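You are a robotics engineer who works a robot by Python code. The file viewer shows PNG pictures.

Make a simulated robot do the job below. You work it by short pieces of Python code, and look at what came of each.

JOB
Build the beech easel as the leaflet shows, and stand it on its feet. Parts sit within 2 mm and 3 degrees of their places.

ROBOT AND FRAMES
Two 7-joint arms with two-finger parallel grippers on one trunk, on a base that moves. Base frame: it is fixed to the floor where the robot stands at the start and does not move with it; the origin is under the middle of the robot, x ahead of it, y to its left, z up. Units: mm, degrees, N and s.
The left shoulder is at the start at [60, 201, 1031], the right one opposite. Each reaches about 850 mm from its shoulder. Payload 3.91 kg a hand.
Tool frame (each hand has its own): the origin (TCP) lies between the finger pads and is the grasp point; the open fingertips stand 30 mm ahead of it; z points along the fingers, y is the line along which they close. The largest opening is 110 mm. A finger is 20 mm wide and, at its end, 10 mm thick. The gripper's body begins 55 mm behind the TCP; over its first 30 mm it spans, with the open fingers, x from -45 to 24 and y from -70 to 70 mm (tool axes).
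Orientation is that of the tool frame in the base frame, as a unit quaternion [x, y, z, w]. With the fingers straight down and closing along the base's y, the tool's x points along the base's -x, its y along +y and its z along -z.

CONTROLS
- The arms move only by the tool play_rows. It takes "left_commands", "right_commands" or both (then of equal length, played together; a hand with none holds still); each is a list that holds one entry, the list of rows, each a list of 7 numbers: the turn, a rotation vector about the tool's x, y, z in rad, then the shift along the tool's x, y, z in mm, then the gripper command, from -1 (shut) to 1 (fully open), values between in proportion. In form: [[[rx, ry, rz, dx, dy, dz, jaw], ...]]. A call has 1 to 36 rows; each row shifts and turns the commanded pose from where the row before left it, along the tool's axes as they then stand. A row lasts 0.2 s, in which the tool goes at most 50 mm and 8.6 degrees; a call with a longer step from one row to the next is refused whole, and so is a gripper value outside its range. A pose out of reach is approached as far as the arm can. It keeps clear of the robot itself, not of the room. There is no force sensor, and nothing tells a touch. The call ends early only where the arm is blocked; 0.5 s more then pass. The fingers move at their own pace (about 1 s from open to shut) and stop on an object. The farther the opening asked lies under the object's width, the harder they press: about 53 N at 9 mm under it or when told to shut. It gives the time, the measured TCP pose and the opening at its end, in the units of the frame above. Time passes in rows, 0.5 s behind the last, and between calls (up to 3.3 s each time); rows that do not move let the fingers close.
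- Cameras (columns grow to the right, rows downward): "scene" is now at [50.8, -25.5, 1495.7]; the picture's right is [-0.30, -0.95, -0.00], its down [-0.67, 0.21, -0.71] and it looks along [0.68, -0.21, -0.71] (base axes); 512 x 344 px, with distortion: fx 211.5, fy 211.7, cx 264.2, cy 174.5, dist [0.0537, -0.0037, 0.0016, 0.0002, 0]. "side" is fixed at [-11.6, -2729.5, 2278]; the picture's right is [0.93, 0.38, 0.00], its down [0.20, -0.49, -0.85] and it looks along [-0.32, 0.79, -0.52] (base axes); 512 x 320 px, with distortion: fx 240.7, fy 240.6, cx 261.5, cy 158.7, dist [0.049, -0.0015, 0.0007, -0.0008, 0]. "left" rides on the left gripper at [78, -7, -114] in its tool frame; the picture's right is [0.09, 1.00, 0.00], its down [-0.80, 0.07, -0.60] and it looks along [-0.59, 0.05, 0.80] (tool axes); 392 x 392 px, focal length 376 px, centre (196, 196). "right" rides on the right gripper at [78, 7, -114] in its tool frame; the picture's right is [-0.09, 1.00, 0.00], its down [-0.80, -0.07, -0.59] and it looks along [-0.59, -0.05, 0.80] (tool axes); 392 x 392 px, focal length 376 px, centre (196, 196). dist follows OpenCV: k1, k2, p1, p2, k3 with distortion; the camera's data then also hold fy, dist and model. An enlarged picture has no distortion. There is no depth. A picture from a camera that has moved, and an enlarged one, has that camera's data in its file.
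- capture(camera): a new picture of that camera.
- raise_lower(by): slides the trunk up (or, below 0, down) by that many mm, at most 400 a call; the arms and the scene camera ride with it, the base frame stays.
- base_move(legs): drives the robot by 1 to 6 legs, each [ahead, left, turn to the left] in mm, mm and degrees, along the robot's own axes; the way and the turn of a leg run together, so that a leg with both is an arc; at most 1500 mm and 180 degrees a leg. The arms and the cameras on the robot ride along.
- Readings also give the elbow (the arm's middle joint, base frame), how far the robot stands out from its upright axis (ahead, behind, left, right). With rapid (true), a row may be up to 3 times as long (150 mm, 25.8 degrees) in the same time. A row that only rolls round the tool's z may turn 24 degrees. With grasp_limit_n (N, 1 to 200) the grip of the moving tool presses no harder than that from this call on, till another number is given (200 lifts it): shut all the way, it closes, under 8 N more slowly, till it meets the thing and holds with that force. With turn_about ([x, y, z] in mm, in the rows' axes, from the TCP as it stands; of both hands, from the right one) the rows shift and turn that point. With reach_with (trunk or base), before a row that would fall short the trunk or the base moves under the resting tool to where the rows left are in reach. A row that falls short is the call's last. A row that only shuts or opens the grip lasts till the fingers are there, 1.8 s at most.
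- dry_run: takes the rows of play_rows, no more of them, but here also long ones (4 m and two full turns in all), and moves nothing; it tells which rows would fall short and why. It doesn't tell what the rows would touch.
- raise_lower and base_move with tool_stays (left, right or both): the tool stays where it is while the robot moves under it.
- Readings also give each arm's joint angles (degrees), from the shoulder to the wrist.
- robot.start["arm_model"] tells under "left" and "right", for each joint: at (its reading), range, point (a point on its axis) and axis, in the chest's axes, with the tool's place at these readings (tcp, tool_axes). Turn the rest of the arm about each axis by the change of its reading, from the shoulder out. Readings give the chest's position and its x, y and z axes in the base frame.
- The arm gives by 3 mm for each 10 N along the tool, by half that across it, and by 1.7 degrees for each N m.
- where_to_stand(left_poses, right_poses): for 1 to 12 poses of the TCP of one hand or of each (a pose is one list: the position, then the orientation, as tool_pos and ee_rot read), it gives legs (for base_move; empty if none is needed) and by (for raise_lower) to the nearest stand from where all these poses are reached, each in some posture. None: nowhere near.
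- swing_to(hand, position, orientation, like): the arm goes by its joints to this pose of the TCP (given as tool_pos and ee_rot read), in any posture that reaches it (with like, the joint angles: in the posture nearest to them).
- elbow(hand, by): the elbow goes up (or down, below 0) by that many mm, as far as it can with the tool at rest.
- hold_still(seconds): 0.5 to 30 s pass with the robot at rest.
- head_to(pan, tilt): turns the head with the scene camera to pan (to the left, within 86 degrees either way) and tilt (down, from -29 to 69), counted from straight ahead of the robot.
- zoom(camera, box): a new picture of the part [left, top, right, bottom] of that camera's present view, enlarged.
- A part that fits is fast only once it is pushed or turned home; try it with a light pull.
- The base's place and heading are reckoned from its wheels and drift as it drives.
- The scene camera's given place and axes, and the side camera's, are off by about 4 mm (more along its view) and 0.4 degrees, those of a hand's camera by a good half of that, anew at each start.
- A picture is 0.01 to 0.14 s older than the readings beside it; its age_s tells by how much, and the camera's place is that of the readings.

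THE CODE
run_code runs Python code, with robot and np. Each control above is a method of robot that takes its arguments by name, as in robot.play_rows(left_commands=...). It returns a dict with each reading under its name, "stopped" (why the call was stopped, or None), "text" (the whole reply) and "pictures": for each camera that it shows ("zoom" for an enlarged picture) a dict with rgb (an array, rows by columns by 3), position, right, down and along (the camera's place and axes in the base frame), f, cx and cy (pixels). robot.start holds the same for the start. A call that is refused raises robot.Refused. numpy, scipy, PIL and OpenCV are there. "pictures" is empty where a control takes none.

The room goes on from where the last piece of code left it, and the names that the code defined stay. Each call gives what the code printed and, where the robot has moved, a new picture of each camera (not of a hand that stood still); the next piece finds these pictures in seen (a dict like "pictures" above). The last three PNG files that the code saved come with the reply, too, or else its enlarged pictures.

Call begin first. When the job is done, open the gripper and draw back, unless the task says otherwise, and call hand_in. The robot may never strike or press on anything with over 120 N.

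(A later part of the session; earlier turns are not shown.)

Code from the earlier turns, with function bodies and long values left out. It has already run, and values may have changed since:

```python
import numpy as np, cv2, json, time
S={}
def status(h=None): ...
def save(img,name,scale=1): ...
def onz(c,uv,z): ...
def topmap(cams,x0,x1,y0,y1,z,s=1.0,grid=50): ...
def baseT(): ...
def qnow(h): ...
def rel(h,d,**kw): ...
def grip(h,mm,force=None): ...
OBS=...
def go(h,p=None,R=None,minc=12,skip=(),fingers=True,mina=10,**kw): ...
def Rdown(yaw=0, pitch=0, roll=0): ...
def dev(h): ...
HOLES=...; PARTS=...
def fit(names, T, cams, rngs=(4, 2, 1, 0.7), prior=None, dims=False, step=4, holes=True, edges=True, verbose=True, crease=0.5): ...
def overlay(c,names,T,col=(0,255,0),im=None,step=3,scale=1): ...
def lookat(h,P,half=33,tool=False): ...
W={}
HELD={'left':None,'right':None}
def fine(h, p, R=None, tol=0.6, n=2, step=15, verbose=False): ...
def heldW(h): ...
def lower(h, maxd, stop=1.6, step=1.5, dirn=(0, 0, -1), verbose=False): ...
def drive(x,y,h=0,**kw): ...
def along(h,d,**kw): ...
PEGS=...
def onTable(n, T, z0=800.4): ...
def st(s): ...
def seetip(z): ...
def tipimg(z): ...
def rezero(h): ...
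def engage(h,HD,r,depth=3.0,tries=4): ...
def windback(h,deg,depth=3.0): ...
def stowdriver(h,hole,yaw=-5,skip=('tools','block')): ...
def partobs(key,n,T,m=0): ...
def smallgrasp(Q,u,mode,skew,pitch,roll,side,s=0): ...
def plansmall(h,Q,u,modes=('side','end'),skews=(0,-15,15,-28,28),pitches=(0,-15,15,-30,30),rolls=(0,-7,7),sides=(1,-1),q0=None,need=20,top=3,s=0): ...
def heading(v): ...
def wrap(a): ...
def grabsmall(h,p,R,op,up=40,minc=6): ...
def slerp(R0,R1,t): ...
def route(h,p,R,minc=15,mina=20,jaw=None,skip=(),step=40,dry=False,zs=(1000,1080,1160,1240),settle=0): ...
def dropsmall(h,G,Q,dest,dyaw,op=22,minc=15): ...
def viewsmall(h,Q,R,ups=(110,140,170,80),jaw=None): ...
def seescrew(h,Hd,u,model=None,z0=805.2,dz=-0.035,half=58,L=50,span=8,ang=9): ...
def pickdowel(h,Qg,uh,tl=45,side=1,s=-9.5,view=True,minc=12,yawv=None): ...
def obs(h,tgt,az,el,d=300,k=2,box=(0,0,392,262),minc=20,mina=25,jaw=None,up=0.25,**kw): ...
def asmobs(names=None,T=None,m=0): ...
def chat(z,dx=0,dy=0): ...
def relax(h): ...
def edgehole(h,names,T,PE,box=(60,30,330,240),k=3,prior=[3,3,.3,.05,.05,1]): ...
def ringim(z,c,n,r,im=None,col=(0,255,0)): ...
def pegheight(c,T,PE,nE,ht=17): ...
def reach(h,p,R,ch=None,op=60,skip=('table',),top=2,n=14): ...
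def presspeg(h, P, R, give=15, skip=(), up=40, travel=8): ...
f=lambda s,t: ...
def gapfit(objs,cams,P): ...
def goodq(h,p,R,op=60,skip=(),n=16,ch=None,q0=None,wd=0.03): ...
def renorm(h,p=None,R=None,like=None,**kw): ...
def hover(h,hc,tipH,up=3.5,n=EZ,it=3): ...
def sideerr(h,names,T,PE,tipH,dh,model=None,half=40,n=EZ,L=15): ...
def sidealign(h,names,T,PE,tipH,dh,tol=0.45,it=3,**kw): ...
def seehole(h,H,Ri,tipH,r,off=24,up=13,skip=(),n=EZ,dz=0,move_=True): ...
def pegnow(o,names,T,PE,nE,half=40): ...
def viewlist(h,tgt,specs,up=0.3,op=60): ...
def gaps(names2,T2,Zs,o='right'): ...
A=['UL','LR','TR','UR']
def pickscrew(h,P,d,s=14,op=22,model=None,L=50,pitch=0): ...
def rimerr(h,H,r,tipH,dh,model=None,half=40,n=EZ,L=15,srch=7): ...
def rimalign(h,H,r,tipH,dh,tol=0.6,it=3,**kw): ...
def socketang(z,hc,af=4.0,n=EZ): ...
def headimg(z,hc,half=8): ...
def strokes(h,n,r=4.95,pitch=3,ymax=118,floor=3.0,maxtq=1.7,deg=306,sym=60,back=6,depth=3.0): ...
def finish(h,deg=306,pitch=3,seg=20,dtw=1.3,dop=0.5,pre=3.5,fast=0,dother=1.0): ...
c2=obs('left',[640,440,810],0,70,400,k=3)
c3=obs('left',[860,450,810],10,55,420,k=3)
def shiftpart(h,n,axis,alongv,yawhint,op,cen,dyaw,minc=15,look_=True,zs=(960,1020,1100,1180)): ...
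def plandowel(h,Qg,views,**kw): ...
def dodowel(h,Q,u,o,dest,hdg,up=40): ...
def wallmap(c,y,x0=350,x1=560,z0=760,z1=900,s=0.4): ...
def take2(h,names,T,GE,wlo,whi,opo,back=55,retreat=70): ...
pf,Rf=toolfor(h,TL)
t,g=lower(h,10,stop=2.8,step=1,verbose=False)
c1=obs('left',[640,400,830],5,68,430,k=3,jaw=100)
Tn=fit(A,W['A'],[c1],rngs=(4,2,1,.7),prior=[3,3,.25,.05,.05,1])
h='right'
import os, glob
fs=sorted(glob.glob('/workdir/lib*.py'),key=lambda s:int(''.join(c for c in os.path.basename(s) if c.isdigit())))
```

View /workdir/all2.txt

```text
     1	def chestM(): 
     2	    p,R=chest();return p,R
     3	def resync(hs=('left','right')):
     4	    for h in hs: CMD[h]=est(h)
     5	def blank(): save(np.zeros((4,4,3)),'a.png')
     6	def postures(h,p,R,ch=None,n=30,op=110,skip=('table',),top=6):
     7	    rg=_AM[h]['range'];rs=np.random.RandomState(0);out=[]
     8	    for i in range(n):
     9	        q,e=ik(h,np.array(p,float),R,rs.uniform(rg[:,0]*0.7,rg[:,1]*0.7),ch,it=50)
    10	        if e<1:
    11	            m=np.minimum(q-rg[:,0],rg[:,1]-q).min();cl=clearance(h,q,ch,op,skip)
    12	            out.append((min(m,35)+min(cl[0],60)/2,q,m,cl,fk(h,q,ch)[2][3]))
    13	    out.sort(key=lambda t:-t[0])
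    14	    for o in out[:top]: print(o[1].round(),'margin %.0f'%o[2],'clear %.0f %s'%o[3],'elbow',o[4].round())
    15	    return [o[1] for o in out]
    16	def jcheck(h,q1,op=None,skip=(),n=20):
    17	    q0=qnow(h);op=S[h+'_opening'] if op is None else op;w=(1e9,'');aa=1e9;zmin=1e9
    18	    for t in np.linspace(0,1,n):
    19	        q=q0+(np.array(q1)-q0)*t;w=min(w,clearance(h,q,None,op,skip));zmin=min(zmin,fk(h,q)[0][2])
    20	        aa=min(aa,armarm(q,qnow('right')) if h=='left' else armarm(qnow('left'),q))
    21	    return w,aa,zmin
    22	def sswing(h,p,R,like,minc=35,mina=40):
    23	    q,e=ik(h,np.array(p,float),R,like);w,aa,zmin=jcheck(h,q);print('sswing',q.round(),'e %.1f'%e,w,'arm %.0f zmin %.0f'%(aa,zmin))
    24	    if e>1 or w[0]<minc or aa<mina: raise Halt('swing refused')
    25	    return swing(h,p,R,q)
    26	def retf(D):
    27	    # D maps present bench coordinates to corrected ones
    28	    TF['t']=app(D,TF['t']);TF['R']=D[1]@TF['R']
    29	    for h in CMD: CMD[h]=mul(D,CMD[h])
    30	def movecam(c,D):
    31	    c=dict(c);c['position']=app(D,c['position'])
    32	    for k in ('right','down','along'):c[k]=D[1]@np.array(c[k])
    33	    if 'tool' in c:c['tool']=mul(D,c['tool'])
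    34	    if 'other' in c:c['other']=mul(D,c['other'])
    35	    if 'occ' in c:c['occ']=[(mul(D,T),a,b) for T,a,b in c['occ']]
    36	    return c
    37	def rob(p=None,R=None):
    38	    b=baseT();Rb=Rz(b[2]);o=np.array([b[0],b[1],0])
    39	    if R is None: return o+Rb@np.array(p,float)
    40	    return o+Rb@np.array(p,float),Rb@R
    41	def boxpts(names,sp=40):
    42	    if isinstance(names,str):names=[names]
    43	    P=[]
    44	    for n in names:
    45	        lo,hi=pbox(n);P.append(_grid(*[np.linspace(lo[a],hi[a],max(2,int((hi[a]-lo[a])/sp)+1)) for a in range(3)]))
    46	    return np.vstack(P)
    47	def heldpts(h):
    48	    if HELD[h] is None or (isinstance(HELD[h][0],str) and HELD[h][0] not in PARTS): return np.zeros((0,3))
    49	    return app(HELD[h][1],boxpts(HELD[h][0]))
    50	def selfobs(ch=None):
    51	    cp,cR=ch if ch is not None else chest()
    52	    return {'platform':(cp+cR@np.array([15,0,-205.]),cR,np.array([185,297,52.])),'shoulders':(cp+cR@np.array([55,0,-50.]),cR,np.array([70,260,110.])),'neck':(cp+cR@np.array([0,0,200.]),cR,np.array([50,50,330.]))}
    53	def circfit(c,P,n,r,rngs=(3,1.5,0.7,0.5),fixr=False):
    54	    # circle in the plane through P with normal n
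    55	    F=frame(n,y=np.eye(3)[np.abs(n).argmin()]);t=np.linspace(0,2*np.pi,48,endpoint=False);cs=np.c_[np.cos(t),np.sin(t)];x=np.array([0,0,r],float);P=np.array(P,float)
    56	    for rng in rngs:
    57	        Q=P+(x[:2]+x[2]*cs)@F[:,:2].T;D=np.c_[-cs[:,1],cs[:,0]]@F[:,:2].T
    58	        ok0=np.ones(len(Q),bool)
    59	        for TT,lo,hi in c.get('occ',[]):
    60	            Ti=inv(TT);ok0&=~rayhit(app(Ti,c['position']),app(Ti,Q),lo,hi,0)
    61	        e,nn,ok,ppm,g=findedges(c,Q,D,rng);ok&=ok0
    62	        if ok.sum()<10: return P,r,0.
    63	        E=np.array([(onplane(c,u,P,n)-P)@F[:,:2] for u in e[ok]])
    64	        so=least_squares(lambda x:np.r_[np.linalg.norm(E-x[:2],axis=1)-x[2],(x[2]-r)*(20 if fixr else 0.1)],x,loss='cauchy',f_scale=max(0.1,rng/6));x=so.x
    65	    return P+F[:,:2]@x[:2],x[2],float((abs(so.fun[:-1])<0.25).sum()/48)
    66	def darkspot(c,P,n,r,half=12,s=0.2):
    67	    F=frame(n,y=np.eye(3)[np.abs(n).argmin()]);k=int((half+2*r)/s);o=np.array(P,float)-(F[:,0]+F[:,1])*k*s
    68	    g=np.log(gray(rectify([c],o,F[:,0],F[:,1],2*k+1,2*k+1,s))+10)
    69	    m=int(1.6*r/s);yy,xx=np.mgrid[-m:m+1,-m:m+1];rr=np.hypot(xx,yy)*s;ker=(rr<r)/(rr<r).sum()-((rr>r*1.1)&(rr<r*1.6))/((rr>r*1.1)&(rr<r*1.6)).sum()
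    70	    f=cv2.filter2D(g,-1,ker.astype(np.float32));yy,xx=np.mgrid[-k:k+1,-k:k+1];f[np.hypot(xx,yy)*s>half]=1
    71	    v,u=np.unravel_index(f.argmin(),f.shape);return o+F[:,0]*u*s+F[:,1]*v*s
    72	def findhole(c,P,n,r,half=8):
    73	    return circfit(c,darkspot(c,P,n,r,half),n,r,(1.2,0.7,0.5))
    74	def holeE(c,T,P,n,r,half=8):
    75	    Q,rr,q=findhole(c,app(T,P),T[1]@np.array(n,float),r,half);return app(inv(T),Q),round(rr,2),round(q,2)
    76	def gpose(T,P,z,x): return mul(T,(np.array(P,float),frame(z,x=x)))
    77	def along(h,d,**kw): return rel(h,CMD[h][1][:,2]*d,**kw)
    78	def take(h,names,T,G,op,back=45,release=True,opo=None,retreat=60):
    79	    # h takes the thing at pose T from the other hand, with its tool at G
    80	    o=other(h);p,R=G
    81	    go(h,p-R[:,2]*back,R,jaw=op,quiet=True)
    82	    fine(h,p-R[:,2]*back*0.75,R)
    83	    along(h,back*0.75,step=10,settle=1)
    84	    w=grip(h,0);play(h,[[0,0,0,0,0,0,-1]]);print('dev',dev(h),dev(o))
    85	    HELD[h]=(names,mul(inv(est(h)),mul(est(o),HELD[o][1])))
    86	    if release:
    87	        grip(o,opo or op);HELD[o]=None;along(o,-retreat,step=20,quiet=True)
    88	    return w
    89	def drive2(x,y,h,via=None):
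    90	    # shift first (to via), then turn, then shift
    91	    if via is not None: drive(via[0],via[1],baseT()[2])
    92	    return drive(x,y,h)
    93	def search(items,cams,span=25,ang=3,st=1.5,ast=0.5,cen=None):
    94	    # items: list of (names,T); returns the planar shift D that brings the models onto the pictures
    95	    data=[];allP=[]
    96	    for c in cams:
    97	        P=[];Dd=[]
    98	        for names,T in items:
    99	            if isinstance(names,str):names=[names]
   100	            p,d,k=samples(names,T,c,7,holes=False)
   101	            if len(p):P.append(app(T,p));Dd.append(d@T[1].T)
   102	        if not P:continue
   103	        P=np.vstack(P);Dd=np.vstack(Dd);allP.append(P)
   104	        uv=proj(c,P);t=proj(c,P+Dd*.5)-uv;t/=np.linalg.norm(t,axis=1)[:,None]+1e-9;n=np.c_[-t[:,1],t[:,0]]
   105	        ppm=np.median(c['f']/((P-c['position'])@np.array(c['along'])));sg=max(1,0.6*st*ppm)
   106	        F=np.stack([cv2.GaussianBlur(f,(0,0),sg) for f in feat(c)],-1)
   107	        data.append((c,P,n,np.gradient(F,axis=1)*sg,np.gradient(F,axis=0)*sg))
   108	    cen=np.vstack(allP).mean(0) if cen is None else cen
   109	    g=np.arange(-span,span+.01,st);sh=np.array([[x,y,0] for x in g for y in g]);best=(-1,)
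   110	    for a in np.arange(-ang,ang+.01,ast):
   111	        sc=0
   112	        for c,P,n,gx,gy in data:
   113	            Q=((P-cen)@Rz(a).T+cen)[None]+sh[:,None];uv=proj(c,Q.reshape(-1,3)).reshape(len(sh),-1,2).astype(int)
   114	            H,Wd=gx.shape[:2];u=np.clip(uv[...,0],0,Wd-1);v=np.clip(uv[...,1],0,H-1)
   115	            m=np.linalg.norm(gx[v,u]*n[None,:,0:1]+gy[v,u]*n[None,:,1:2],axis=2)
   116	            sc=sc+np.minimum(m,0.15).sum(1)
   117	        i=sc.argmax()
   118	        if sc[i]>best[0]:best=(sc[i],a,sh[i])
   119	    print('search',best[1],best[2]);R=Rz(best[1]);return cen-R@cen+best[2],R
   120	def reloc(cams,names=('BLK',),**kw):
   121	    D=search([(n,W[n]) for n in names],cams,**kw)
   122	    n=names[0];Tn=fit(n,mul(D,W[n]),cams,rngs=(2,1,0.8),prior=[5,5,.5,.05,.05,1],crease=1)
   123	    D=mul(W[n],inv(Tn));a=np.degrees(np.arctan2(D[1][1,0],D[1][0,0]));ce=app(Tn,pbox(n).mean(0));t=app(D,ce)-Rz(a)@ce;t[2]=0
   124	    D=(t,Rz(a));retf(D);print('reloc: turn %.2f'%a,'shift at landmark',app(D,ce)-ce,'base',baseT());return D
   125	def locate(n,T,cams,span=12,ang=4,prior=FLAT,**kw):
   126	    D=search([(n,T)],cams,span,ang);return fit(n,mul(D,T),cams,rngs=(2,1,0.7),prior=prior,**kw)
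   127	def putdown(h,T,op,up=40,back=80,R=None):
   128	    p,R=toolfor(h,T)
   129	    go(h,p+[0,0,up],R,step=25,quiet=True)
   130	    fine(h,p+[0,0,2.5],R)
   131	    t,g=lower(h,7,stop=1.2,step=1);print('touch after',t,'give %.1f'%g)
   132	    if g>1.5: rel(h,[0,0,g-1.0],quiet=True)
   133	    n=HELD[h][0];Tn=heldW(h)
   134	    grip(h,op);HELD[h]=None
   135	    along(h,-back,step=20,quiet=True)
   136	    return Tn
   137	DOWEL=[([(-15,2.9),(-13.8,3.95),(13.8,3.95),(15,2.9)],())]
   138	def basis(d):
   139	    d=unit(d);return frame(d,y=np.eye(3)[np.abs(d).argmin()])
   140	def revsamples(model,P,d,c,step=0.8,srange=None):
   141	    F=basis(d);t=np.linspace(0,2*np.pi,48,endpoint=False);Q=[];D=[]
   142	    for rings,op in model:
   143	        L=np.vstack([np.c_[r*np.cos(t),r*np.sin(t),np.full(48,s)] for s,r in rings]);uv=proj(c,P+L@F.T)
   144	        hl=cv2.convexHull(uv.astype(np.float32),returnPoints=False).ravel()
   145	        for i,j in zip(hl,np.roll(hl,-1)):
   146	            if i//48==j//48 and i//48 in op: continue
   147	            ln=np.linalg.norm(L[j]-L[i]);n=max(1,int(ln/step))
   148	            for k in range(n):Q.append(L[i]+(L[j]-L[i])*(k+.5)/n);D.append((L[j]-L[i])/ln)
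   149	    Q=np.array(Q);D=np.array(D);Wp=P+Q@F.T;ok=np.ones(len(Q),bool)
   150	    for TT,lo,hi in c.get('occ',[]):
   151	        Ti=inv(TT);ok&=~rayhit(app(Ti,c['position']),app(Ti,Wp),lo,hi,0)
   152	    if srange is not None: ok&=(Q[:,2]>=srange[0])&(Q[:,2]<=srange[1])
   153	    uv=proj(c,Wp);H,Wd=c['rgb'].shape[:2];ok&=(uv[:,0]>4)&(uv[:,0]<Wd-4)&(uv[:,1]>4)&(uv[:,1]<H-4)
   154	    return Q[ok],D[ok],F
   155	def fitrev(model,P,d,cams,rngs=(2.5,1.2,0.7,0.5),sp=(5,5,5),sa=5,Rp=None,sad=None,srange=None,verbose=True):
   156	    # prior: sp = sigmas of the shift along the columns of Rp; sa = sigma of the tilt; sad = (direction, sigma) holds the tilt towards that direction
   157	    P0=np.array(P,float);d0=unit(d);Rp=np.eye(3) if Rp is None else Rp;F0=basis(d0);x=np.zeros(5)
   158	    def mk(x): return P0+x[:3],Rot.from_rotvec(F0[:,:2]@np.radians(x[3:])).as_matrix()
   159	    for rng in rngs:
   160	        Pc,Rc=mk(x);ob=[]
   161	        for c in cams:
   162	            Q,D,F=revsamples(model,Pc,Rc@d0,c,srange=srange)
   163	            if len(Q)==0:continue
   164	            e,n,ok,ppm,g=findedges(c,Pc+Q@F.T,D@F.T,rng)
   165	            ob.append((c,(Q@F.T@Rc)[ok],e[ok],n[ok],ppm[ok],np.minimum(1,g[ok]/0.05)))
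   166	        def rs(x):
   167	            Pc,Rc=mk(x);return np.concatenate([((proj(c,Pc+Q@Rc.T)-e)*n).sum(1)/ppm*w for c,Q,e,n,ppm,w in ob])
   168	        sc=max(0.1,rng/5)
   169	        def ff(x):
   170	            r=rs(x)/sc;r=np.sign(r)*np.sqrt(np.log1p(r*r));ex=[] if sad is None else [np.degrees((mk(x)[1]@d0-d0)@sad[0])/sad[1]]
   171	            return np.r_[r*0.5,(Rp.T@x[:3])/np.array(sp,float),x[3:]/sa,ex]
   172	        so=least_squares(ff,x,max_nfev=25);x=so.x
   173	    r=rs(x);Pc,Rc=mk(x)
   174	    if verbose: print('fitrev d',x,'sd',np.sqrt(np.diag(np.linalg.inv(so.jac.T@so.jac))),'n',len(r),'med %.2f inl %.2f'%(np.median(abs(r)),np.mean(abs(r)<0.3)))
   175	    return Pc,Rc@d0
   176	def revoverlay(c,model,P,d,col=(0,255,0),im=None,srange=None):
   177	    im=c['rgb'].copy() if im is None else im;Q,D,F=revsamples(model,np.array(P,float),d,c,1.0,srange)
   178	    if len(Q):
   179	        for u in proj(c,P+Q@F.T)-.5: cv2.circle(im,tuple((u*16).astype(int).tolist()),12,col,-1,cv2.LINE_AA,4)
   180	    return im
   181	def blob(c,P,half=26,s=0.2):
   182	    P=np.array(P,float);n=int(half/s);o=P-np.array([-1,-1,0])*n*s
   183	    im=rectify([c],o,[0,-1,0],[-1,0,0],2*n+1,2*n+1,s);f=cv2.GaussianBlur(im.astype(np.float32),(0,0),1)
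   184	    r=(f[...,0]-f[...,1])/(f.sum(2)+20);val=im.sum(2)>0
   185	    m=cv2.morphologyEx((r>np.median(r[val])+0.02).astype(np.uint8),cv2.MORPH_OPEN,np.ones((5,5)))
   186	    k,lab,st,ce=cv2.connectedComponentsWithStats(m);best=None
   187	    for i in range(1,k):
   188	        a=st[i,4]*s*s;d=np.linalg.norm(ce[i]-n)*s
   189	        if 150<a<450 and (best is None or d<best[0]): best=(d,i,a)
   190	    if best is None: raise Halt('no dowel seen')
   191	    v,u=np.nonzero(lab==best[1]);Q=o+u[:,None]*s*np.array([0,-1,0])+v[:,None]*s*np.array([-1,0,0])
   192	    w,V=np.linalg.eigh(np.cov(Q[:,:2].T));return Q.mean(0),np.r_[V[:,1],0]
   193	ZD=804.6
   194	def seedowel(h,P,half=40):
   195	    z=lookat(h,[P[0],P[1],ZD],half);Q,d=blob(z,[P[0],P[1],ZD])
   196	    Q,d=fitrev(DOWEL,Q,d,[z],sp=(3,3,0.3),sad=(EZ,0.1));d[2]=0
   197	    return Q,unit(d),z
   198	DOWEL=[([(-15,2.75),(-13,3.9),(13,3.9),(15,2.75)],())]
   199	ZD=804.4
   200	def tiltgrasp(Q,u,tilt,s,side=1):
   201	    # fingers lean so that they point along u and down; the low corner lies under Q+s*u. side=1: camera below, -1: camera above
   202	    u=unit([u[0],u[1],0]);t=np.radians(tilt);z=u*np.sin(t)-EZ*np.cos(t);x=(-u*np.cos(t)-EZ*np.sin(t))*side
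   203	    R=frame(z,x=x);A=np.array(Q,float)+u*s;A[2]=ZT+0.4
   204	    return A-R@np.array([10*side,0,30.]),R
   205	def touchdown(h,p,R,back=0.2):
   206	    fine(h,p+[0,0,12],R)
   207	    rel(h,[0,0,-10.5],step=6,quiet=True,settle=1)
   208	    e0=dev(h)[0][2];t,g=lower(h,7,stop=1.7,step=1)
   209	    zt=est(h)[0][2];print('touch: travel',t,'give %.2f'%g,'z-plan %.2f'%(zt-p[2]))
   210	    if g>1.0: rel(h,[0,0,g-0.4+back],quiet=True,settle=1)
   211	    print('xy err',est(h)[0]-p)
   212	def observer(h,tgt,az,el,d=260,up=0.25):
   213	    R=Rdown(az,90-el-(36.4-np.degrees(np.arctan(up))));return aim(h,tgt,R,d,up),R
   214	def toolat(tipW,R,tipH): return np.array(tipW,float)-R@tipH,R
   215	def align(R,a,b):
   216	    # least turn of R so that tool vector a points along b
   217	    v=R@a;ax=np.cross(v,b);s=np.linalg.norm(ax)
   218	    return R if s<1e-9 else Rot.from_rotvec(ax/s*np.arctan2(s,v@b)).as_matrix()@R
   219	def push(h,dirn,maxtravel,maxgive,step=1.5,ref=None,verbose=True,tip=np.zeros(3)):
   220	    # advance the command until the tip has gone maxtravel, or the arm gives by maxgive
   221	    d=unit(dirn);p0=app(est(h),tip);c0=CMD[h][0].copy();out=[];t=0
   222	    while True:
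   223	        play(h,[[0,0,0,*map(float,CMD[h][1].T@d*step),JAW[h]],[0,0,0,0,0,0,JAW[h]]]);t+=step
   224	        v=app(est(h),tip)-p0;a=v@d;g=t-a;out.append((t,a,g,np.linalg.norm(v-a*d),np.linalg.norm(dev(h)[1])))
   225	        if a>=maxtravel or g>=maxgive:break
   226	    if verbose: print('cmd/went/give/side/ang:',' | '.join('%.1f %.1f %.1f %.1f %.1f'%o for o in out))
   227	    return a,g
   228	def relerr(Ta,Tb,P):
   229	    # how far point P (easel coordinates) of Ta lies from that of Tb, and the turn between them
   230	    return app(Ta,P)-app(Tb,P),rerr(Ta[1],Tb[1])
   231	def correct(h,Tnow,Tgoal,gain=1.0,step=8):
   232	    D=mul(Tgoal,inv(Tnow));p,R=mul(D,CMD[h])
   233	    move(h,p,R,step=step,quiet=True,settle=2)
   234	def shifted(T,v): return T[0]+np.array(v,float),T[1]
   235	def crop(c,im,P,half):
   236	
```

View /workdir/all3.txt

```text
     1	    u,v=proj(c,P).astype(int);H,Wd=im.shape[:2];return im[max(0,v-half):min(H,v+half),max(0,u-half):min(Wd,u+half)]
     2	CH0=(np.zeros(3),np.eye(3))
     3	def fkfeat(h,q):
     4	    p,R,pts,ax=fk(h,q,CH0);cols=[]
     5	    for i in range(7):
     6	        a=ax[i];e1=unit(np.cross(a,(ax[i+1] if i<6 else R[:,0])));e2=np.cross(a,e1)
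     7	        for w in (a,e1,e2): cols.append(np.r_[np.cross(w,p-pts[i])*np.radians(0.15),w*0.15])
     8	        for w in (e1,e2): cols.append(np.r_[w*0.7,0,0,0])
     9	    for w in np.eye(3): cols.append(np.r_[w*2,0,0,0]);cols.append(np.r_[R@w*1.0,0,0,0])
    10	    ms=[(2.0,(pts[1]+pts[3])/2,1),(1.8,(pts[3]+pts[5])/2,3),(1.8,(pts[5]+p)/2,6)]
    11	    for i in range(1,6):
    12	        tq=sum(np.cross(c-pts[i],[0,0,-9.8*m])@ax[i] for m,c,k in ms if k>=i)/1000
    13	        cols.append(np.r_[np.cross(ax[i],p-pts[i])*np.radians(0.02),ax[i]*0.02]*tq)
    14	    return np.array(cols).T
    15	FKN={'left':[0,None,None,None],'right':[0,None,None,None]}
    16	try: PEGS
    17	except NameError: PEGS={k:[] for k in PARTS}
    18	def allsamples(names,T,c,step=4,others=(),holes=True):
    19	    P,D,K=samples(names,T,c,step,holes);w=np.array([0.3 if k[4] else 1. for k in K])
    20	    if len(P): w=w*np.where(app(T,P)[:,2]<ZT+3,0.3,1)
    21	    for n in names:
    22	        for ce,no,ht in PEGS.get(n,[]):
    23	            ce=np.array(ce,float);no=np.array(no,float)
    24	            if len(P):
    25	                keep=np.linalg.norm(P-ce,axis=1)>4.6;P,D,w=P[keep],D[keep],w[keep]
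    26	            Q,Dq,F=revsamples(DOWEL,app(T,ce+no*(ht-15)),T[1]@no,c,1.2,(15-ht+1.5,16))
    27	            if len(Q):
    28	                Qe=app(inv(T),app(T,ce+no*(ht-15))+Q@F.T);De=Dq@F.T@T[1];o=app(inv(T),c['position']);ok=np.ones(len(Qe),bool)
    29	                for m in names: ok&=~rayhit(o,Qe,*pbox(m))
    30	                P=np.vstack([P,Qe[ok]]);D=np.vstack([D,De[ok]]);w=np.r_[w,np.full(ok.sum(),0.8)]
    31	    if len(P):
    32	        Wp=app(T,P);ok=np.ones(len(P),bool)
    33	        for nn,TT in others:
    34	            Ti=inv(TT)
    35	            for m in nn: ok&=~rayhit(app(Ti,c['position']),app(Ti,Wp),*pbox(m))
    36	        P,D,w=P[ok],D[ok],w[ok]
    37	    return P,D,w
    38	def fitmulti(objs,cams,rngs=(3,1.5,0.8,0.6),cs=(0.7,0.08),step=4,verbose=True,holes=True):
    39	    # objs: (names,T,prior); every view may shift a little
    40	    objs=[([n] if isinstance(n,str) else list(n),T,np.array(p,float)) for n,T,p in objs];no=len(objs);nc=len(cams)
    41	    ces=[]
    42	    for n,T,p in objs:
    43	        al=np.vstack([pbox(m) for m in n]);ces.append(app(T,(al.min(0)+al.max(0))/2))
    44	    sg=np.concatenate([o[2] for o in objs]+[np.r_[[cs[0]]*3,[cs[1]]*3]]*nc);x=np.zeros(len(sg))
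    45	    def dl(v,ce):
    46	        R=Rot.from_rotvec(np.radians(v[3:])).as_matrix();return ce-R@ce+v[:3],R
    47	    def mk(x):
    48	        return [mul(dl(x[6*i:6*i+6],ces[i]),objs[i][1]) for i in range(no)],[dl(x[6*(no+j):6*(no+j)+6],cams[j]['position']) for j in range(nc)]
    49	    for c in cams: feat(c)
    50	    for rng in rngs:
    51	        Ts,Ds=mk(x);ob=[]
    52	        for j,c0 in enumerate(cams):
    53	            c=movecam(c0,Ds[j])
    54	            for i in range(no):
    55	                P,D,w=allsamples(objs[i][0],Ts[i],c,step,[(objs[k][0],Ts[k]) for k in range(no) if k!=i],holes)
    56	                if len(P)==0:continue
    57	                e,n,ok,ppm,g=findedges(c,app(Ts[i],P),D@Ts[i][1].T,rng)
    58	                ob.append((j,i,P[ok],e[ok],n[ok],ppm[ok],(w*np.minimum(1,g/0.06))[ok]))
    59	        CR=[camR(c) for c in cams]
    60	        def rs(x):
    61	            Ts,Ds=mk(x);r=[]
    62	            for j,i,P,e,n,ppm,w in ob:
    63	                c=cams[j];Q=(app(mul(inv(Ds[j]),Ts[i]),P)-c['position'])@CR[j];uv=Q[:,:2]/Q[:,2:]*c['f']+[c['cx'],c['cy']]
    64	                r.append(((uv-e)*n).sum(1)/ppm*w)
    65	            return r
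    66	        sc=max(0.12,rng/5)
    67	        def ff(x):
    68	            r=np.concatenate(rs(x))/sc;return np.r_[np.sign(r)*np.sqrt(np.log1p(r*r))*0.4,x/sg]
    69	        so=least_squares(ff,x,max_nfev=20);x=so.x
    70	    Ts,Ds=mk(x);r=rs(x)
    71	    if verbose:
    72	        for i in range(no):
    73	            rr=np.concatenate([a for a,o in zip(r,ob) if o[1]==i] or [np.zeros(1)]);print('  obj',objs[i][0],'d',x[6*i:6*i+6],'n',len(rr),'med %.2f inl %.2f'%(np.median(abs(rr)),np.mean(abs(rr)<0.35)))
    74	        print('  cams',[x[6*(no+j):6*(no+j)+6].round(2).tolist() for j in range(nc)])
    75	    return Ts,[movecam(c,D) for c,D in zip(cams,Ds)]
    76	def show(c,objs,scale=1):
    77	    im=c['rgb'].copy();cols=[(0,255,0),(0,255,255),(255,255,0),(255,0,255)];objs=[([n] if isinstance(n,str) else list(n),T) for n,T,*_ in objs]
    78	    for i,(n,T) in enumerate(objs):
    79	        P,D,w=allsamples(n,T,c,3,[o for k,o in enumerate(objs) if k!=i])
    80	        if len(P):
    81	            for u in proj(c,app(T,P))-.5: cv2.circle(im,tuple((u*16).astype(int).tolist()),14,cols[i%4],-1,cv2.LINE_AA,4)
    82	    return im if scale==1 else cv2.resize(im,None,fx=scale,fy=scale,interpolation=cv2.INTER_AREA)
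    83	ONT=[2,2,.6,.08,.08,1]
    84	INH=[1.5,1.5,1.5,.8,.8,.8]
    85	RB=1.5
    86	def onTable(n,T,z0=800.4):
    87	    R=T[1].copy();k=np.abs(R[2]).argmax();R=align(R,np.eye(3)[k]*np.sign(R[2,k]),EZ);names=[n] if isinstance(n,str) else n
    88	    al=np.vstack([pbox(m) for m in names]);ce=(al.min(0)+al.max(0))/2;t=app(T,ce)-R@ce
    89	    t[2]+=z0-app((t,R),boxpts(names))[:,2].min();return t,R
    90	ONT=[2,2,.25,.05,.05,1]
    91	def jswing(h,q1,n=2,minc=35,mina=40):
    92	    q0=qnow(h);q1=np.array(q1,float);w,aa,zmin=jcheck(h,q1,n=30);print('jswing',w,'arm %.0f zmin %.0f'%(aa,zmin))
    93	    if w[0]<minc or aa<mina: raise Halt('jswing refused')
    94	    for i in range(1,n+1):
    95	        q=q0+(q1-q0)*i/n;p,R=fk(h,q)[:2];swing(h,p,R,q)
    96	SCREW=[([(0,4.85),(0.4,4.85),(2.5,3.3)],(2,)),([(2.6,3.3),(13.3,3.3)],(0,1)),([(15,2.85),(45,2.85)],(0,1)),([(46.5,2.5),(50,1.15)],(0,))]
    97	def seescrew(h,Hd,u,model=None,z0=805.2,dz=-0.035,half=58,L=50,span=8,ang=9):
    98	    model=model or SCREW;Hd=np.array([Hd[0],Hd[1],z0]);u=unit([u[0],u[1],0]);u=unit(u+[0,0,dz])
    99	    z=lookat(h,Hd+u*L/2,half);best=(-1,)
   100	    for a in np.arange(-ang,ang+.1,1.5):
   101	        d=Rz(a)@u;P=Hd+(u-d)*L/2;Q,D,F=revsamples(model,P,d,z,0.8);wt=np.where((Q[:,2]>0.29*L)&(Q[:,2]<0.91*L),0.25,1.)
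   102	        sh,sc=shiftsearch(z,P+Q@F.T,D@F.T,wt,EX,EY,span,0.25)
   103	        if sc>best[0]:best=(sc,P+sh,d)
   104	    P,d=fitrev(model,best[1],best[2],[z],rngs=(1,.7,.5),sp=(1,1,0.2),sad=(EZ,0.2));return P,d,z
   105	def closeon(h):
   106	    grip(h,0,force=7);grip(h,0,force=200);play(h,[[0,0,0,0,0,0,-1]]*2);return S[h+'_opening']
   107	def inhand(h,P,d):
   108	    Ti=inv(est(h));a=app(Ti,P);b=Ti[1]@d;a[1]=0;b[1]=0;return a,unit(b)
   109	def findcirc(c,P,n,r,half=5,s=0.1):
   110	    F=basis(n);k=int((half+r+1)/s);o=np.array(P,float)-(F[:,0]+F[:,1])*k*s
   111	    im=rectify([c],o,F[:,0],F[:,1],2*k+1,2*k+1,s);f=np.stack([cv2.GaussianBlur(x,(0,0),1.5) for x in feat({'rgb':im})],-1)
   112	    gx=np.gradient(f,axis=1);gy=np.gradient(f,axis=0);m=int(half/s);sc=np.zeros((2*m+1,2*m+1))
   113	    for t in np.linspace(0,2*np.pi,60,endpoint=False):
   114	        du,dv=int(round(r/s*np.cos(t))),int(round(r/s*np.sin(t)));sl=(slice(k+dv-m,k+dv+m+1),slice(k+du-m,k+du+m+1))
   115	        a=np.linalg.norm(gx[sl]*np.cos(t)+gy[sl]*np.sin(t),axis=2);b=np.linalg.norm(-gx[sl]*np.sin(t)+gy[sl]*np.cos(t),axis=2)
   116	        sc+=np.clip(a-b,0,0.04)
   117	    v,u=np.unravel_index(sc.argmax(),sc.shape)
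   118	    return circfit(c,o+F[:,0]*(u-m+k)*s+F[:,1]*(v-m+k)*s,n,r,(0.6,0.4),fixr=True)
   119	DRV={}
   120	def drvR(yaw): return Rz(yaw)@align(Rdown(0),DRV['ax'],-EZ)
   121	def tipat(h,P,yaw,**kw):
   122	    R=drvR(yaw);return move(h,np.array(P,float)-R@DRV['tip'],R,quiet=True,**kw)
   123	def cmdtip(h): return app(CMD[h],DRV['tip'])
   124	def turn(h,y0,y1,dz=0,astep=8.0):
   125	    P=cmdtip(h);n=int(np.ceil(abs(y1-y0)/astep));rows=[];p0,R0=CMD[h]
   126	    for i in range(1,n+1):
   127	        R=drvR(y0+(y1-y0)*i/n);p=P+[0,0,dz*i/n]-R@DRV['tip'];rows+=mkrows(p0,R0,p,R,JAW[h],n=1);p0,R0=p,R
   128	    play(h,rows,**({'rapid':True} if astep>8.5 else {}))
   129	def centre(h,HD,r,up=7,n=3,tol=0.3):
   130	    # bring the bit over the head; returns the head and the last picture
   131	    for i in range(n):
   132	        z=lookat(h,HD,33);hc,rr,q=findcirc(z,HD,EZ,r);e=hc-app(z['tool'],DRV['tip']);print('  head',hc,'q %.2f'%q,'head-tip',e)
   133	        if q<0.45: raise Halt('head not found')
   134	        HD=hc
   135	        if np.linalg.norm(e[:2])<tol and i>0 or np.linalg.norm(e[:2])<tol*0.7:break
   136	        rel(h,[e[0],e[1],(e[2]+up) if i==0 else 0],quiet=True,settle=2)
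   137	    return HD,z
   138	def tipnow(h): return app(est(h),DRV['tip'])
   139	def engage(h,HD,r,depth=3.0,tries=4):
   140	    for t in range(tries):
   141	        play(h,[[0,0,0,0,0,0,JAW[h]]]*2);e0=rezero(h)
   142	        z=lookat(h,HD,33);tp,sc=seetip(z);dt=tp-DRV['tip']
   143	        if sc>0.17: DRV.update(tip=tp,ax=unit(tp))
   144	        DRV['im']=tipimg(z);hc,rr,q=findcirc(z,HD,EZ,r,half=4);e=hc-app(z['tool'],DRV['tip'])
   145	        if q<0.4: DRV['z']=z;raise Halt('head not found')
   146	        P=cmdtip(h)+e+[0,0,2.0];tipat(h,P,DRV['yaw'],step=3,settle=1)
   147	        for i in range(4):
   148	            z=lookat(h,HD,33);hc,rr,q=findcirc(z,HD,EZ,r,half=4);e=hc-app(z['tool'],DRV['tip'])
   149	            if q<0.4: DRV['z']=z;raise Halt('head not found')
   150	            if np.linalg.norm(e[:2])<0.45:break
   151	            rel(h,[e[0]*0.7,e[1]*0.7,0],quiet=True,settle=1)
   152	        HD=hc;move(h,CMD[h][0]+[0,0,e[2]-depth-2.5],step=2,quiet=True,settle=2)
   153	        d=HD[2]-tipnow(h)[2];w=0
   154	        if d<depth-1.0:
   155	            w=1;y=DRV['yaw'];P=cmdtip(h)
   156	            for k,(dx,dy,da) in enumerate([(1,0,6),(0,1,0),(-1,0,-6),(0,-1,0),(0,0,0)]):tipat(h,P+[dx*1.2,dy*1.2,0],y+da)
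   157	            play(h,[[0,0,0,0,0,0,JAW[h]]]);d=HD[2]-tipnow(h)[2]
   158	        print('   engage try',t,'off',e0,'dtip',dt[:2],'sc %.2f'%sc,'n',i,'e',e[:2],'wiggle',w,'depth %.1f'%d)
   159	        if d>=depth-1.2: return HD
   160	        rel(h,[0,0,dev(h)[0][2]+d+9],quiet=True)
   161	    raise Halt('not engaged')
   162	def drivein(h,deg,pitch,pre=3.5,seg=100,maxtq=1.0,verbose=False):
   163	    y=DRV['yaw'];rel(h,[0,0,dev(h)[0][2]-pre],quiet=True);z0=tipnow(h)[2];done=0;a0=DRV.get('a0',0)
   164	    while done<deg-1e-6:
   165	        s=min(seg,deg-done);turn(h,y,y-s,dz=-pitch*s/360+min(0,dev(h)[0][2]-pre)*0.7,astep=15 if seg>30 else 5);y-=s;done+=s;DRV['yaw']=y
   166	        e,a=dev(h);ao=dev(other(h))[1]
   167	        if verbose:print('    yaw',y,'tipz %.1f'%tipnow(h)[2],'give %.1f'%e[2],'twist %.2f other %.2f'%(a[2],ao[2]))
   168	        if a[2]>maxtq*1.7:break
   169	    print('  turned',done,'sank %.1f'%(z0-tipnow(h)[2]),'tip',tipnow(h),'give %.1f'%e[2],'twist %.2f other %.2f'%(a[2],ao[2]),'J7',qnow(h)[6])
   170	    return done
   171	def windback(h,deg,depth=3.0):
   172	    HD=tipnow(h)+[0,0,depth];e,a=dev(h)
   173	    if a[2]>0.3: turn(h,DRV['yaw'],DRV['yaw']+a[2]);DRV['yaw']+=a[2]
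   174	    rel(h,[0,0,e[2]+depth+9.5],step=5,quiet=True)
   175	    turn(h,DRV['yaw'],DRV['yaw']+deg,astep=23);DRV['yaw']+=deg
   176	    return HD
   177	def hexoutline(c,tip,ax,af=4.0,L=14):
   178	    F=frame(ax,x=EX);t=np.radians(30+60*np.arange(6));ring=np.c_[np.cos(t),np.sin(t),0*t]*af/np.sqrt(3)
   179	    V=np.vstack([ring,ring+[0,0,-L]])@F.T+tip;hl=cv2.convexHull(proj(c,V).astype(np.float32),returnPoints=False).ravel();P=[];D=[];Wt=[]
   180	    for i,j in zip(hl,np.roll(hl,-1)):
   181	        if i>=6 and j>=6:continue
   182	        for k in np.linspace(.15,.85,8):P.append(V[i]+(V[j]-V[i])*k);D.append(unit(V[j]-V[i]));Wt.append(1.0 if (i<6 and j<6) else 0.8)
   183	    return np.array(P),np.array(D),np.array(Wt)
   184	def shiftsearch(c,P,D,Wt,e1,e2,half,s=0.06):
   185	    uv=proj(c,P);t=proj(c,P+D*.3)-uv;t/=np.linalg.norm(t,axis=1)[:,None];n=np.c_[-t[:,1],t[:,0]]
   186	    F=np.moveaxis(feat(c),0,-1);gx=np.gradient(F,axis=1);gy=np.gradient(F,axis=0);g=np.arange(-half,half+.001,s)
   187	    sh=np.array([a*e1+b*e2 for a in g for b in g]);U=proj(c,(P[None]+sh[:,None]).reshape(-1,3)).reshape(len(sh),-1,2).astype(int)
   188	    u=np.clip(U[...,0],0,F.shape[1]-1);v=np.clip(U[...,1],0,F.shape[0]-1)
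   189	    a=np.linalg.norm(gx[v,u]*n[None,:,0:1]+gy[v,u]*n[None,:,1:2],axis=2);b=np.linalg.norm(gx[v,u]*t[None,:,0:1]+gy[v,u]*t[None,:,1:2],axis=2)
   190	    sc=(np.sqrt(np.clip(a-b,0,0.15))*Wt).sum(1)/Wt.sum();i=sc.argmax();return sh[i],sc[i]
   191	def seetip(z):
   192	    c=intool(z);P,D,Wt=DRV.get('outline',hexoutline)(c,DRV['tip'],DRV['ax']);sh,sc=shiftsearch(c,P,D,Wt,EX,EY,2.2)
   193	    return DRV['tip']+sh,sc
   194	def tipimg(z):
   195	    c=intool(z);im=z['rgb'].copy();P,D,Wt=DRV.get('outline',hexoutline)(c,DRV['tip'],DRV['ax'])
   196	    for u in proj(c,P)-.5: cv2.circle(im,tuple((u*16).astype(int).tolist()),10,(0,255,0),-1,cv2.LINE_AA,4)
   197	    return im[96:296,96:296]
   198	def rezero(h):
   199	    p,R=est(h);e=p-CMD[h][0];CMD[h]=(CMD[h][0]+e*0.8,CMD[h][1]);return e
   200	def stowdriver(h,hole,yaw=-5,skip=('tools','block')):
   201	    R=drvR(yaw);P=np.array(hole,float)
   202	    go(h,P+[0,0,12]-R@DRV['tip'],R,step=20,quiet=True,skip=skip,settle=2);rezero(h)
   203	    z=lookat(h,P,33);hc,rr,q=findcirc(z,P,EZ,5.4,half=7);e=hc-app(z['tool'],DRV['tip']);print('block hole',hc,q,e)
   204	    if q<0.4: raise Halt('hole not found')
   205	    rel(h,[e[0],e[1],0],quiet=True,settle=1);rel(h,[0,0,e[2]-10],step=6,quiet=True,settle=1)
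   206	    if dev(h)[0][2]>3: raise Halt('blocked at the mouth')
   207	    rel(h,[0,0,-44],step=11,quiet=True,settle=1);print(dev(h))
   208	    t,g=lower(h,14,stop=1.3,step=1.5);print('bottom',t,g,tipnow(h))
   209	    rel(h,[0,0,g-0.5],quiet=True);grip(h,52);HELD[h]=None;along(h,-75,step=15,quiet=True)
   210	def partobs(key,n,T,m=0):
   211	    lo,hi=pbox(n);OBS[key]=(app(T,(lo+hi)/2),T[1],(hi-lo)/2+m)
   212	def smallgrasp(Q,u,mode,skew,pitch,roll,side,s=0):
   213	    u=Rz(skew)@unit([u[0],u[1],0]);x=(u if mode=='side' else np.cross(EZ,u))*side
   214	    R=frame(-EZ,x=x)@Ry(-pitch)@Rx(roll);w=4 if mode=='side' else 15
   215	    pts=np.array([[a,b,30.] for a in (-10,10) for b in (-w-9,w+9)]);lo=(pts@R.T)[:,2].min()
   216	    cx=0 if abs(pitch)<3 else 10*np.sign(pitch)*min(1,abs(pitch)/25)
   217	    p=np.array(Q,float)+u*s-R@np.array([cx,0,30.]);p[2]=ZT+0.4-lo
   218	    return p,R
   219	def plansmall(h,Q,u,modes=('side','end'),skews=(0,-15,15,-28,28),pitches=(0,-15,15,-30,30),rolls=(0,-7,7),sides=(1,-1),q0=None,need=20,top=3,s=0):
   220	
```

View /workdir/all4.txt

```text
     1	    q0=qnow(h) if q0 is None else q0;out=[];rg=_AM[h]['range']
     2	    for mode in modes:
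     3	        for sk in (skews if mode=='side' else (0,)):
     4	            for sd in sides:
     5	                for pt in pitches:
     6	                    for rl in (rolls if mode=='side' else (0,)):
     7	                        p,R=smallgrasp(Q,u,mode,sk,pt,rl,sd,s);op=44 if mode=='end' else 22+abs(sk)*0.55
     8	                        f,b=handpts(h,op);P=app((p,R),np.vstack([f,b]));cl=min(boxsdf(P,*o).min() for k,o in OBS.items() if k!='table')
     9	                        if cl<6:continue
    10	                        out.append([min(cl,need)-abs(sk)*0.2-abs(pt)*0.08-abs(rl)*0.5-(3 if mode=='end' else 0),mode,sk,pt,rl,sd,op,p,R,cl])
    11	    out.sort(key=lambda t:-t[0]);res=[]
    12	    for o in out[:60]:
    13	        p,R=o[7],o[8];q,e=ik(h,p,R,q0,it=40)
    14	        if e>1:continue
    15	        q2,e2=ik(h,p+[0,0,90],R,q,it=20);m=min(np.minimum(q-rg[:,0],rg[:,1]-q).min(),np.minimum(q2-rg[:,0],rg[:,1]-q2).min());cl=clearance(h,q,None,o[6],('table',))
    16	        if e2>1 or m<8 or cl[0]<6:continue
    17	        res.append((o[0]-max(0,min(need,o[9])-cl[0])-np.abs(q-q0).max()*0.02,o,q,cl))
    18	        if len(res)>=12:break
    19	    res.sort(key=lambda t:-t[0])
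    20	    for sc,o,q,cl in res[:top]: print('  plan',o[1:7],'clear %.0f %s'%cl,q.round())
    21	    return res[0][1] if res else None
    22	def heading(v): return np.degrees(np.arctan2(v[1],v[0]))
    23	def wrap(a): return (a+180)%360-180
    24	def viewsmall(h,Q,R,ups=(110,140,170,80),jaw=None):
    25	    for d in ups:
    26	        try: return route(h,aim(h,Q,R,d+150,0.3),R,settle=2,jaw=jaw)
    27	        except Halt as e: last=e
    28	    raise last
    29	def grabsmall(h,p,R,op,up=40,minc=6):
    30	    go(h,p+[0,0,up],R,jaw=op,quiet=True,minc=minc);touchdown(h,p,R)
    31	    w=closeon(h);G=est(h);rel(h,[0,0,12],step=5,quiet=True);rel(h,[0,0,60],step=20,quiet=True);return w,G
    32	def dropsmall(h,G,Q,dest,dyaw,op=22,minc=15):
    33	    R=Rz(dyaw)@G[1];p=np.array([dest[0],dest[1],Q[2]])+Rz(dyaw)@(G[0]-Q)
    34	    route(h,p+[0,0,70],R,minc=minc);go(h,p+[0,0,14],R,step=20,quiet=True,minc=6,settle=1);rezero(h)
    35	    move(h,CMD[h][0]+(p+[0,0,2.0]-est(h)[0]),step=6,quiet=True,settle=1);t,g=lower(h,6,stop=1.1,step=1)
    36	    rel(h,[0,0,max(0,g-0.5)],quiet=True);grip(h,op);rel(h,[0,0,15],step=8,quiet=True);rel(h,[0,0,75],step=25,quiet=True)
    37	def slerp(R0,R1,t): return R0@Rot.from_rotvec(Rot.from_matrix(R0.T@R1).as_rotvec()*t).as_matrix()
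    38	def route(h,p,R,minc=15,mina=20,jaw=None,skip=(),step=40,dry=False,zs=(1000,1080,1160,1240),settle=0):
    39	    p=np.array(p,float);p0,R0=CMD[h];op=max(S[h+'_opening'],jaw or 0);c=[[(p,R)]];Rm=slerp(R0,R,.5)
    40	    rv=Rot.from_matrix(R0.T@R).as_rotvec();an=np.linalg.norm(rv)
    41	    alts=[Rm]+([R0@Rot.from_rotvec(rv/an*(an-2*np.pi)/2).as_matrix()] if an>1.6 else [])
    42	    for z in [None]+list(zs):
    43	        for Ra in alts:
    44	            a=p0.copy();b=p.copy()
    45	            if z is not None:
    46	                if z<min(p0[2],p[2])+10:continue
    47	                a[2]=max(z,p0[2]);b[2]=max(z,p[2])
    48	            for off in ([0,0,0],[-70,0,0],[-60,60,0],[-60,-60,0]):
    49	                c.append([(a,R0),((a+b)/2+off,Ra),(b,R),(p,R)])
    50	    q0=qnow(h);c0=clearance(h,q0,None,op,skip)[0];best=None
    51	    for path in c:
    52	        o=check(h,path,op=op,skip=skip,verbose=False);lim=min(minc,c0-2,clearance(h,o[-1][3],None,op,skip)[0]-2)
    53	        w=min(x[1] for x in o);ok=max(x[0] for x in o)<1.5 and w[0]>=max(lim,3) and min(x[2] for x in o)>=mina
    54	        if best is None or (max(x[0] for x in o)<1.5,w[0])>best[:2]:best=(max(x[0] for x in o)<1.5,w[0],w[1],min(x[2] for x in o))
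    55	        if ok:
    56	            if dry: return path,o[-1][3]
    57	            for k,(pp,RR) in enumerate(path):
    58	                if np.linalg.norm(pp-CMD[h][0])>0.5 or np.linalg.norm(rerr(RR,CMD[h][1]))>0.1 or jaw is not None: go(h,pp,RR,minc=2,mina=min(mina,10),skip=skip,quiet=True,step=step,settle=settle if k==len(path)-1 else 0,**({} if jaw is None else {'jaw':jaw}))
    59	            return
    60	    raise Halt('no route %s'%(best,))
    61	
```

```python
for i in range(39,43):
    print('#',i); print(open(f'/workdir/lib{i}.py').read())
print(os.getcwd())
save(c1['rgb'],'a.png')
status(); print(baseT(), S['chest position'])
print({k:np.array(v).tolist() for k,v in PARTS.items()})
print(HOLES); print(PEGS); print(list(OBS)); print(list(W))
```

```text
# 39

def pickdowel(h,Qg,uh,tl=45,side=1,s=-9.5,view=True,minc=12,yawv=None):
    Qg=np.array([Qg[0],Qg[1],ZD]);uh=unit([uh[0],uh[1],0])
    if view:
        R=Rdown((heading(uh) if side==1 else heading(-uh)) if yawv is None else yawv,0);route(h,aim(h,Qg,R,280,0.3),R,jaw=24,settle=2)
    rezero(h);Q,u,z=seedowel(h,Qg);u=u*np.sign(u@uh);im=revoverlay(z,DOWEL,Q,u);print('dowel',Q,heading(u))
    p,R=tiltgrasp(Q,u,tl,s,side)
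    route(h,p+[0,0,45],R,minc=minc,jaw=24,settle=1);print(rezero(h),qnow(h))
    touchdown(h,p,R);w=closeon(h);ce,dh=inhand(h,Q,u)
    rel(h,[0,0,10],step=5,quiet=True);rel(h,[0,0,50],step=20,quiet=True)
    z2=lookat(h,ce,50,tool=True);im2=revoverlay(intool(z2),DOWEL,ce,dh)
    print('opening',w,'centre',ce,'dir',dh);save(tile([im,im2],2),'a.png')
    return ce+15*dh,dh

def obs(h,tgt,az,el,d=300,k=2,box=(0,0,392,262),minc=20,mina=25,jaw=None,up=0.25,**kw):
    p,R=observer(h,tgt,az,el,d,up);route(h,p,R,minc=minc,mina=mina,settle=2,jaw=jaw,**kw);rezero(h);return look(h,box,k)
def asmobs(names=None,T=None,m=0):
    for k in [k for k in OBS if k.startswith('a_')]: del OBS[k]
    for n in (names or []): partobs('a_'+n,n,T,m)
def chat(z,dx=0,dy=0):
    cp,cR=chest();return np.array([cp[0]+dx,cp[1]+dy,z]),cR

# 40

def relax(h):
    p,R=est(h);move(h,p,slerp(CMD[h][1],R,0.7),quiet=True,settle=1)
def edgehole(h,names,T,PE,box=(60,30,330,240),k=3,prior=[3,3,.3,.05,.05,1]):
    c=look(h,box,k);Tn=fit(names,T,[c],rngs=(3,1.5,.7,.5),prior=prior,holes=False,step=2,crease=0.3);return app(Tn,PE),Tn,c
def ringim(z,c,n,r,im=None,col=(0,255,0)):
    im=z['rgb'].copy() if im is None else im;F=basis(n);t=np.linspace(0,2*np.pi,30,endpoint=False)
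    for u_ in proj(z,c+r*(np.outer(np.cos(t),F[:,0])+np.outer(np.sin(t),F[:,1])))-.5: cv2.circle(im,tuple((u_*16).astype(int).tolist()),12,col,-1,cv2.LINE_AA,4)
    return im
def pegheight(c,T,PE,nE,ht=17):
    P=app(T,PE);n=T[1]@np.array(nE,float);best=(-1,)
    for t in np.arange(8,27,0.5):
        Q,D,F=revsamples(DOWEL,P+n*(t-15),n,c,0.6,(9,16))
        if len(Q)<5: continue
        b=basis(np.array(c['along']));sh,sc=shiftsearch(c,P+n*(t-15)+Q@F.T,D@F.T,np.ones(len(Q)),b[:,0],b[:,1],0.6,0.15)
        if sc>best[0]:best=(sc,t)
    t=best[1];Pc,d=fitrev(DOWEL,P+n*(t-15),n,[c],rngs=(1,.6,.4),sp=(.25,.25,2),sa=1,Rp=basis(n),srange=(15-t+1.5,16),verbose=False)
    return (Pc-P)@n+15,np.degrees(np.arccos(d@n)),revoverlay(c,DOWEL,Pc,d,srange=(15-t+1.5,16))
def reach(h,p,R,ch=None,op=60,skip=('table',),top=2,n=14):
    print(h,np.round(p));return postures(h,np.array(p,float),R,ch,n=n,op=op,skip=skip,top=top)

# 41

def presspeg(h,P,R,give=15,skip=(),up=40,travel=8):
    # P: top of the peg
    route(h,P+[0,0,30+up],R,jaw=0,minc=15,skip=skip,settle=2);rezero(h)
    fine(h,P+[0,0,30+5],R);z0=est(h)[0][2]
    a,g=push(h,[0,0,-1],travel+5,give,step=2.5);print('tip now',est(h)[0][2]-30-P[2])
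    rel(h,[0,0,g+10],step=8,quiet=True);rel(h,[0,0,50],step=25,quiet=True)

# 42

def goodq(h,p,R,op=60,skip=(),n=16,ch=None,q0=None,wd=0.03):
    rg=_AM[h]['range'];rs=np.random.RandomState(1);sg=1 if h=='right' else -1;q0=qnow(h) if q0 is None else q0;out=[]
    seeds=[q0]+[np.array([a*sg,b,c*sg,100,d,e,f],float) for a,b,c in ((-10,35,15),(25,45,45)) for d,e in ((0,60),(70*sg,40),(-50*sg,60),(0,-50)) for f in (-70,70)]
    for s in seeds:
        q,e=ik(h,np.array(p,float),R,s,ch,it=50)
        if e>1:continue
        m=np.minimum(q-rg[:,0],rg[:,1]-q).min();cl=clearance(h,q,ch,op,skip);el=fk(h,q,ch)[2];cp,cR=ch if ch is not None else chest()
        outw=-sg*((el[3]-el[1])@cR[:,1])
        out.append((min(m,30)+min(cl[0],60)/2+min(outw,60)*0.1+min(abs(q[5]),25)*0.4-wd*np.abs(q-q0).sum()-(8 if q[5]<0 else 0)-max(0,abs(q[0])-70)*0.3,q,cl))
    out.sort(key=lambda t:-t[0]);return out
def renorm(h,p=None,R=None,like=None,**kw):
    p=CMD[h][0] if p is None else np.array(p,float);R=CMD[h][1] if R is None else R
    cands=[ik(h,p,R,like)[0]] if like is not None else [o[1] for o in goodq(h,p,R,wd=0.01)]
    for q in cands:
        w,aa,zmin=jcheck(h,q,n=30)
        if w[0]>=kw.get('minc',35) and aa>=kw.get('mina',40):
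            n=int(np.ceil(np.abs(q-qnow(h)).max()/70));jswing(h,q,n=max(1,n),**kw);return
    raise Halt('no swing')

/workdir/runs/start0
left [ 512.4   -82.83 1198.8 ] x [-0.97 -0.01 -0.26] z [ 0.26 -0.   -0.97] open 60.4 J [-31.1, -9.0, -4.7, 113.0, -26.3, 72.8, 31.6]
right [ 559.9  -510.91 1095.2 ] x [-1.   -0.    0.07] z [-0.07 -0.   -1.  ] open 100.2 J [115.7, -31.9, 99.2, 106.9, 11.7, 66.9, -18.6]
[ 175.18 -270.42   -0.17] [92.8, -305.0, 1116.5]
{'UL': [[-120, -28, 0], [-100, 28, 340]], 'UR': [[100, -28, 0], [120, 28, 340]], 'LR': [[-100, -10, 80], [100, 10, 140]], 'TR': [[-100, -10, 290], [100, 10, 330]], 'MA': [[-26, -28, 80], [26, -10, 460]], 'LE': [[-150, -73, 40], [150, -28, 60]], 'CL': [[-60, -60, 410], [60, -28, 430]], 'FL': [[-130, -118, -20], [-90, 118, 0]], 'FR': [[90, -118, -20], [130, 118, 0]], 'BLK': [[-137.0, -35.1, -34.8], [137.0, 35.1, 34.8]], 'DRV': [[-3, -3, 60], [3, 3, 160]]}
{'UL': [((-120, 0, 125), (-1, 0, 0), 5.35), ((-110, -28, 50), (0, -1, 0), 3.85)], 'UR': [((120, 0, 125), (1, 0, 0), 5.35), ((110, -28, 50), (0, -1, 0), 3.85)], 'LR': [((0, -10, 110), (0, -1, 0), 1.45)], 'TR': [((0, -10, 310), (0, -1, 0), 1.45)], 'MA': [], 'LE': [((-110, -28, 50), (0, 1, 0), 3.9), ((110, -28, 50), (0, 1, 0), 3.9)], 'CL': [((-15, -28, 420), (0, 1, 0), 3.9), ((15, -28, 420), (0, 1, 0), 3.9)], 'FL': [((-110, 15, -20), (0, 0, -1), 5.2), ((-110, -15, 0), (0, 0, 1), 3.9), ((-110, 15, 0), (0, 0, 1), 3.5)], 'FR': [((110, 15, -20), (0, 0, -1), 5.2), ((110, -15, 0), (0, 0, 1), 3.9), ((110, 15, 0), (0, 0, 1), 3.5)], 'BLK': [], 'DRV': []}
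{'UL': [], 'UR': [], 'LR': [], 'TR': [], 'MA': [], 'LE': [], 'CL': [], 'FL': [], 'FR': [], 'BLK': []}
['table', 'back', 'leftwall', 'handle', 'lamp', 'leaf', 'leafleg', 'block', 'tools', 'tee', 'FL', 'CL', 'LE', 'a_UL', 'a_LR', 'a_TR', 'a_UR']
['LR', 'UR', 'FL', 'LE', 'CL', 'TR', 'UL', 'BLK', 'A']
at 2118 s; pictures: a.png
```

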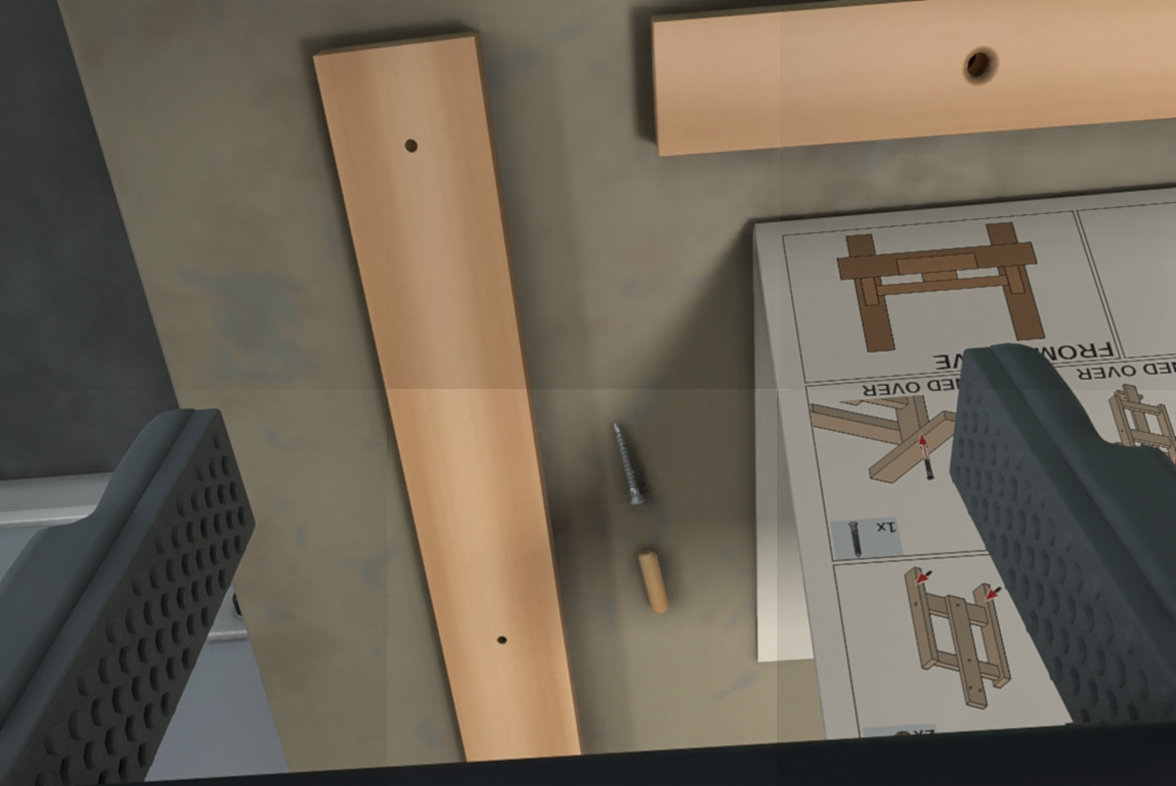

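```python
print(onz(c1,(615,422),802),onz(c1,(637,503),804),onz(c1,(411,145),820),onz(c1,(502,640),820),onz(c1,(315,56),820),onz(c1,(475,35),820))
z=lookat('right',onz(c1,(627,463),803),33)
save(z['rgb'],'a.png',2)
save(topmap([c1],490,860,-660,-420,820,0.4,50),'b.png')
```

```text
[ 670.08 -513.43  802.  ] [ 705.38 -507.07  804.  ] [ 558.66 -572.67  820.  ] [ 757.41 -567.69  820.  ] [ 529.74 -598.5   820.  ] [ 528.05 -547.16  820.  ]
at 2118 s; pictures: a.png, b.png
```

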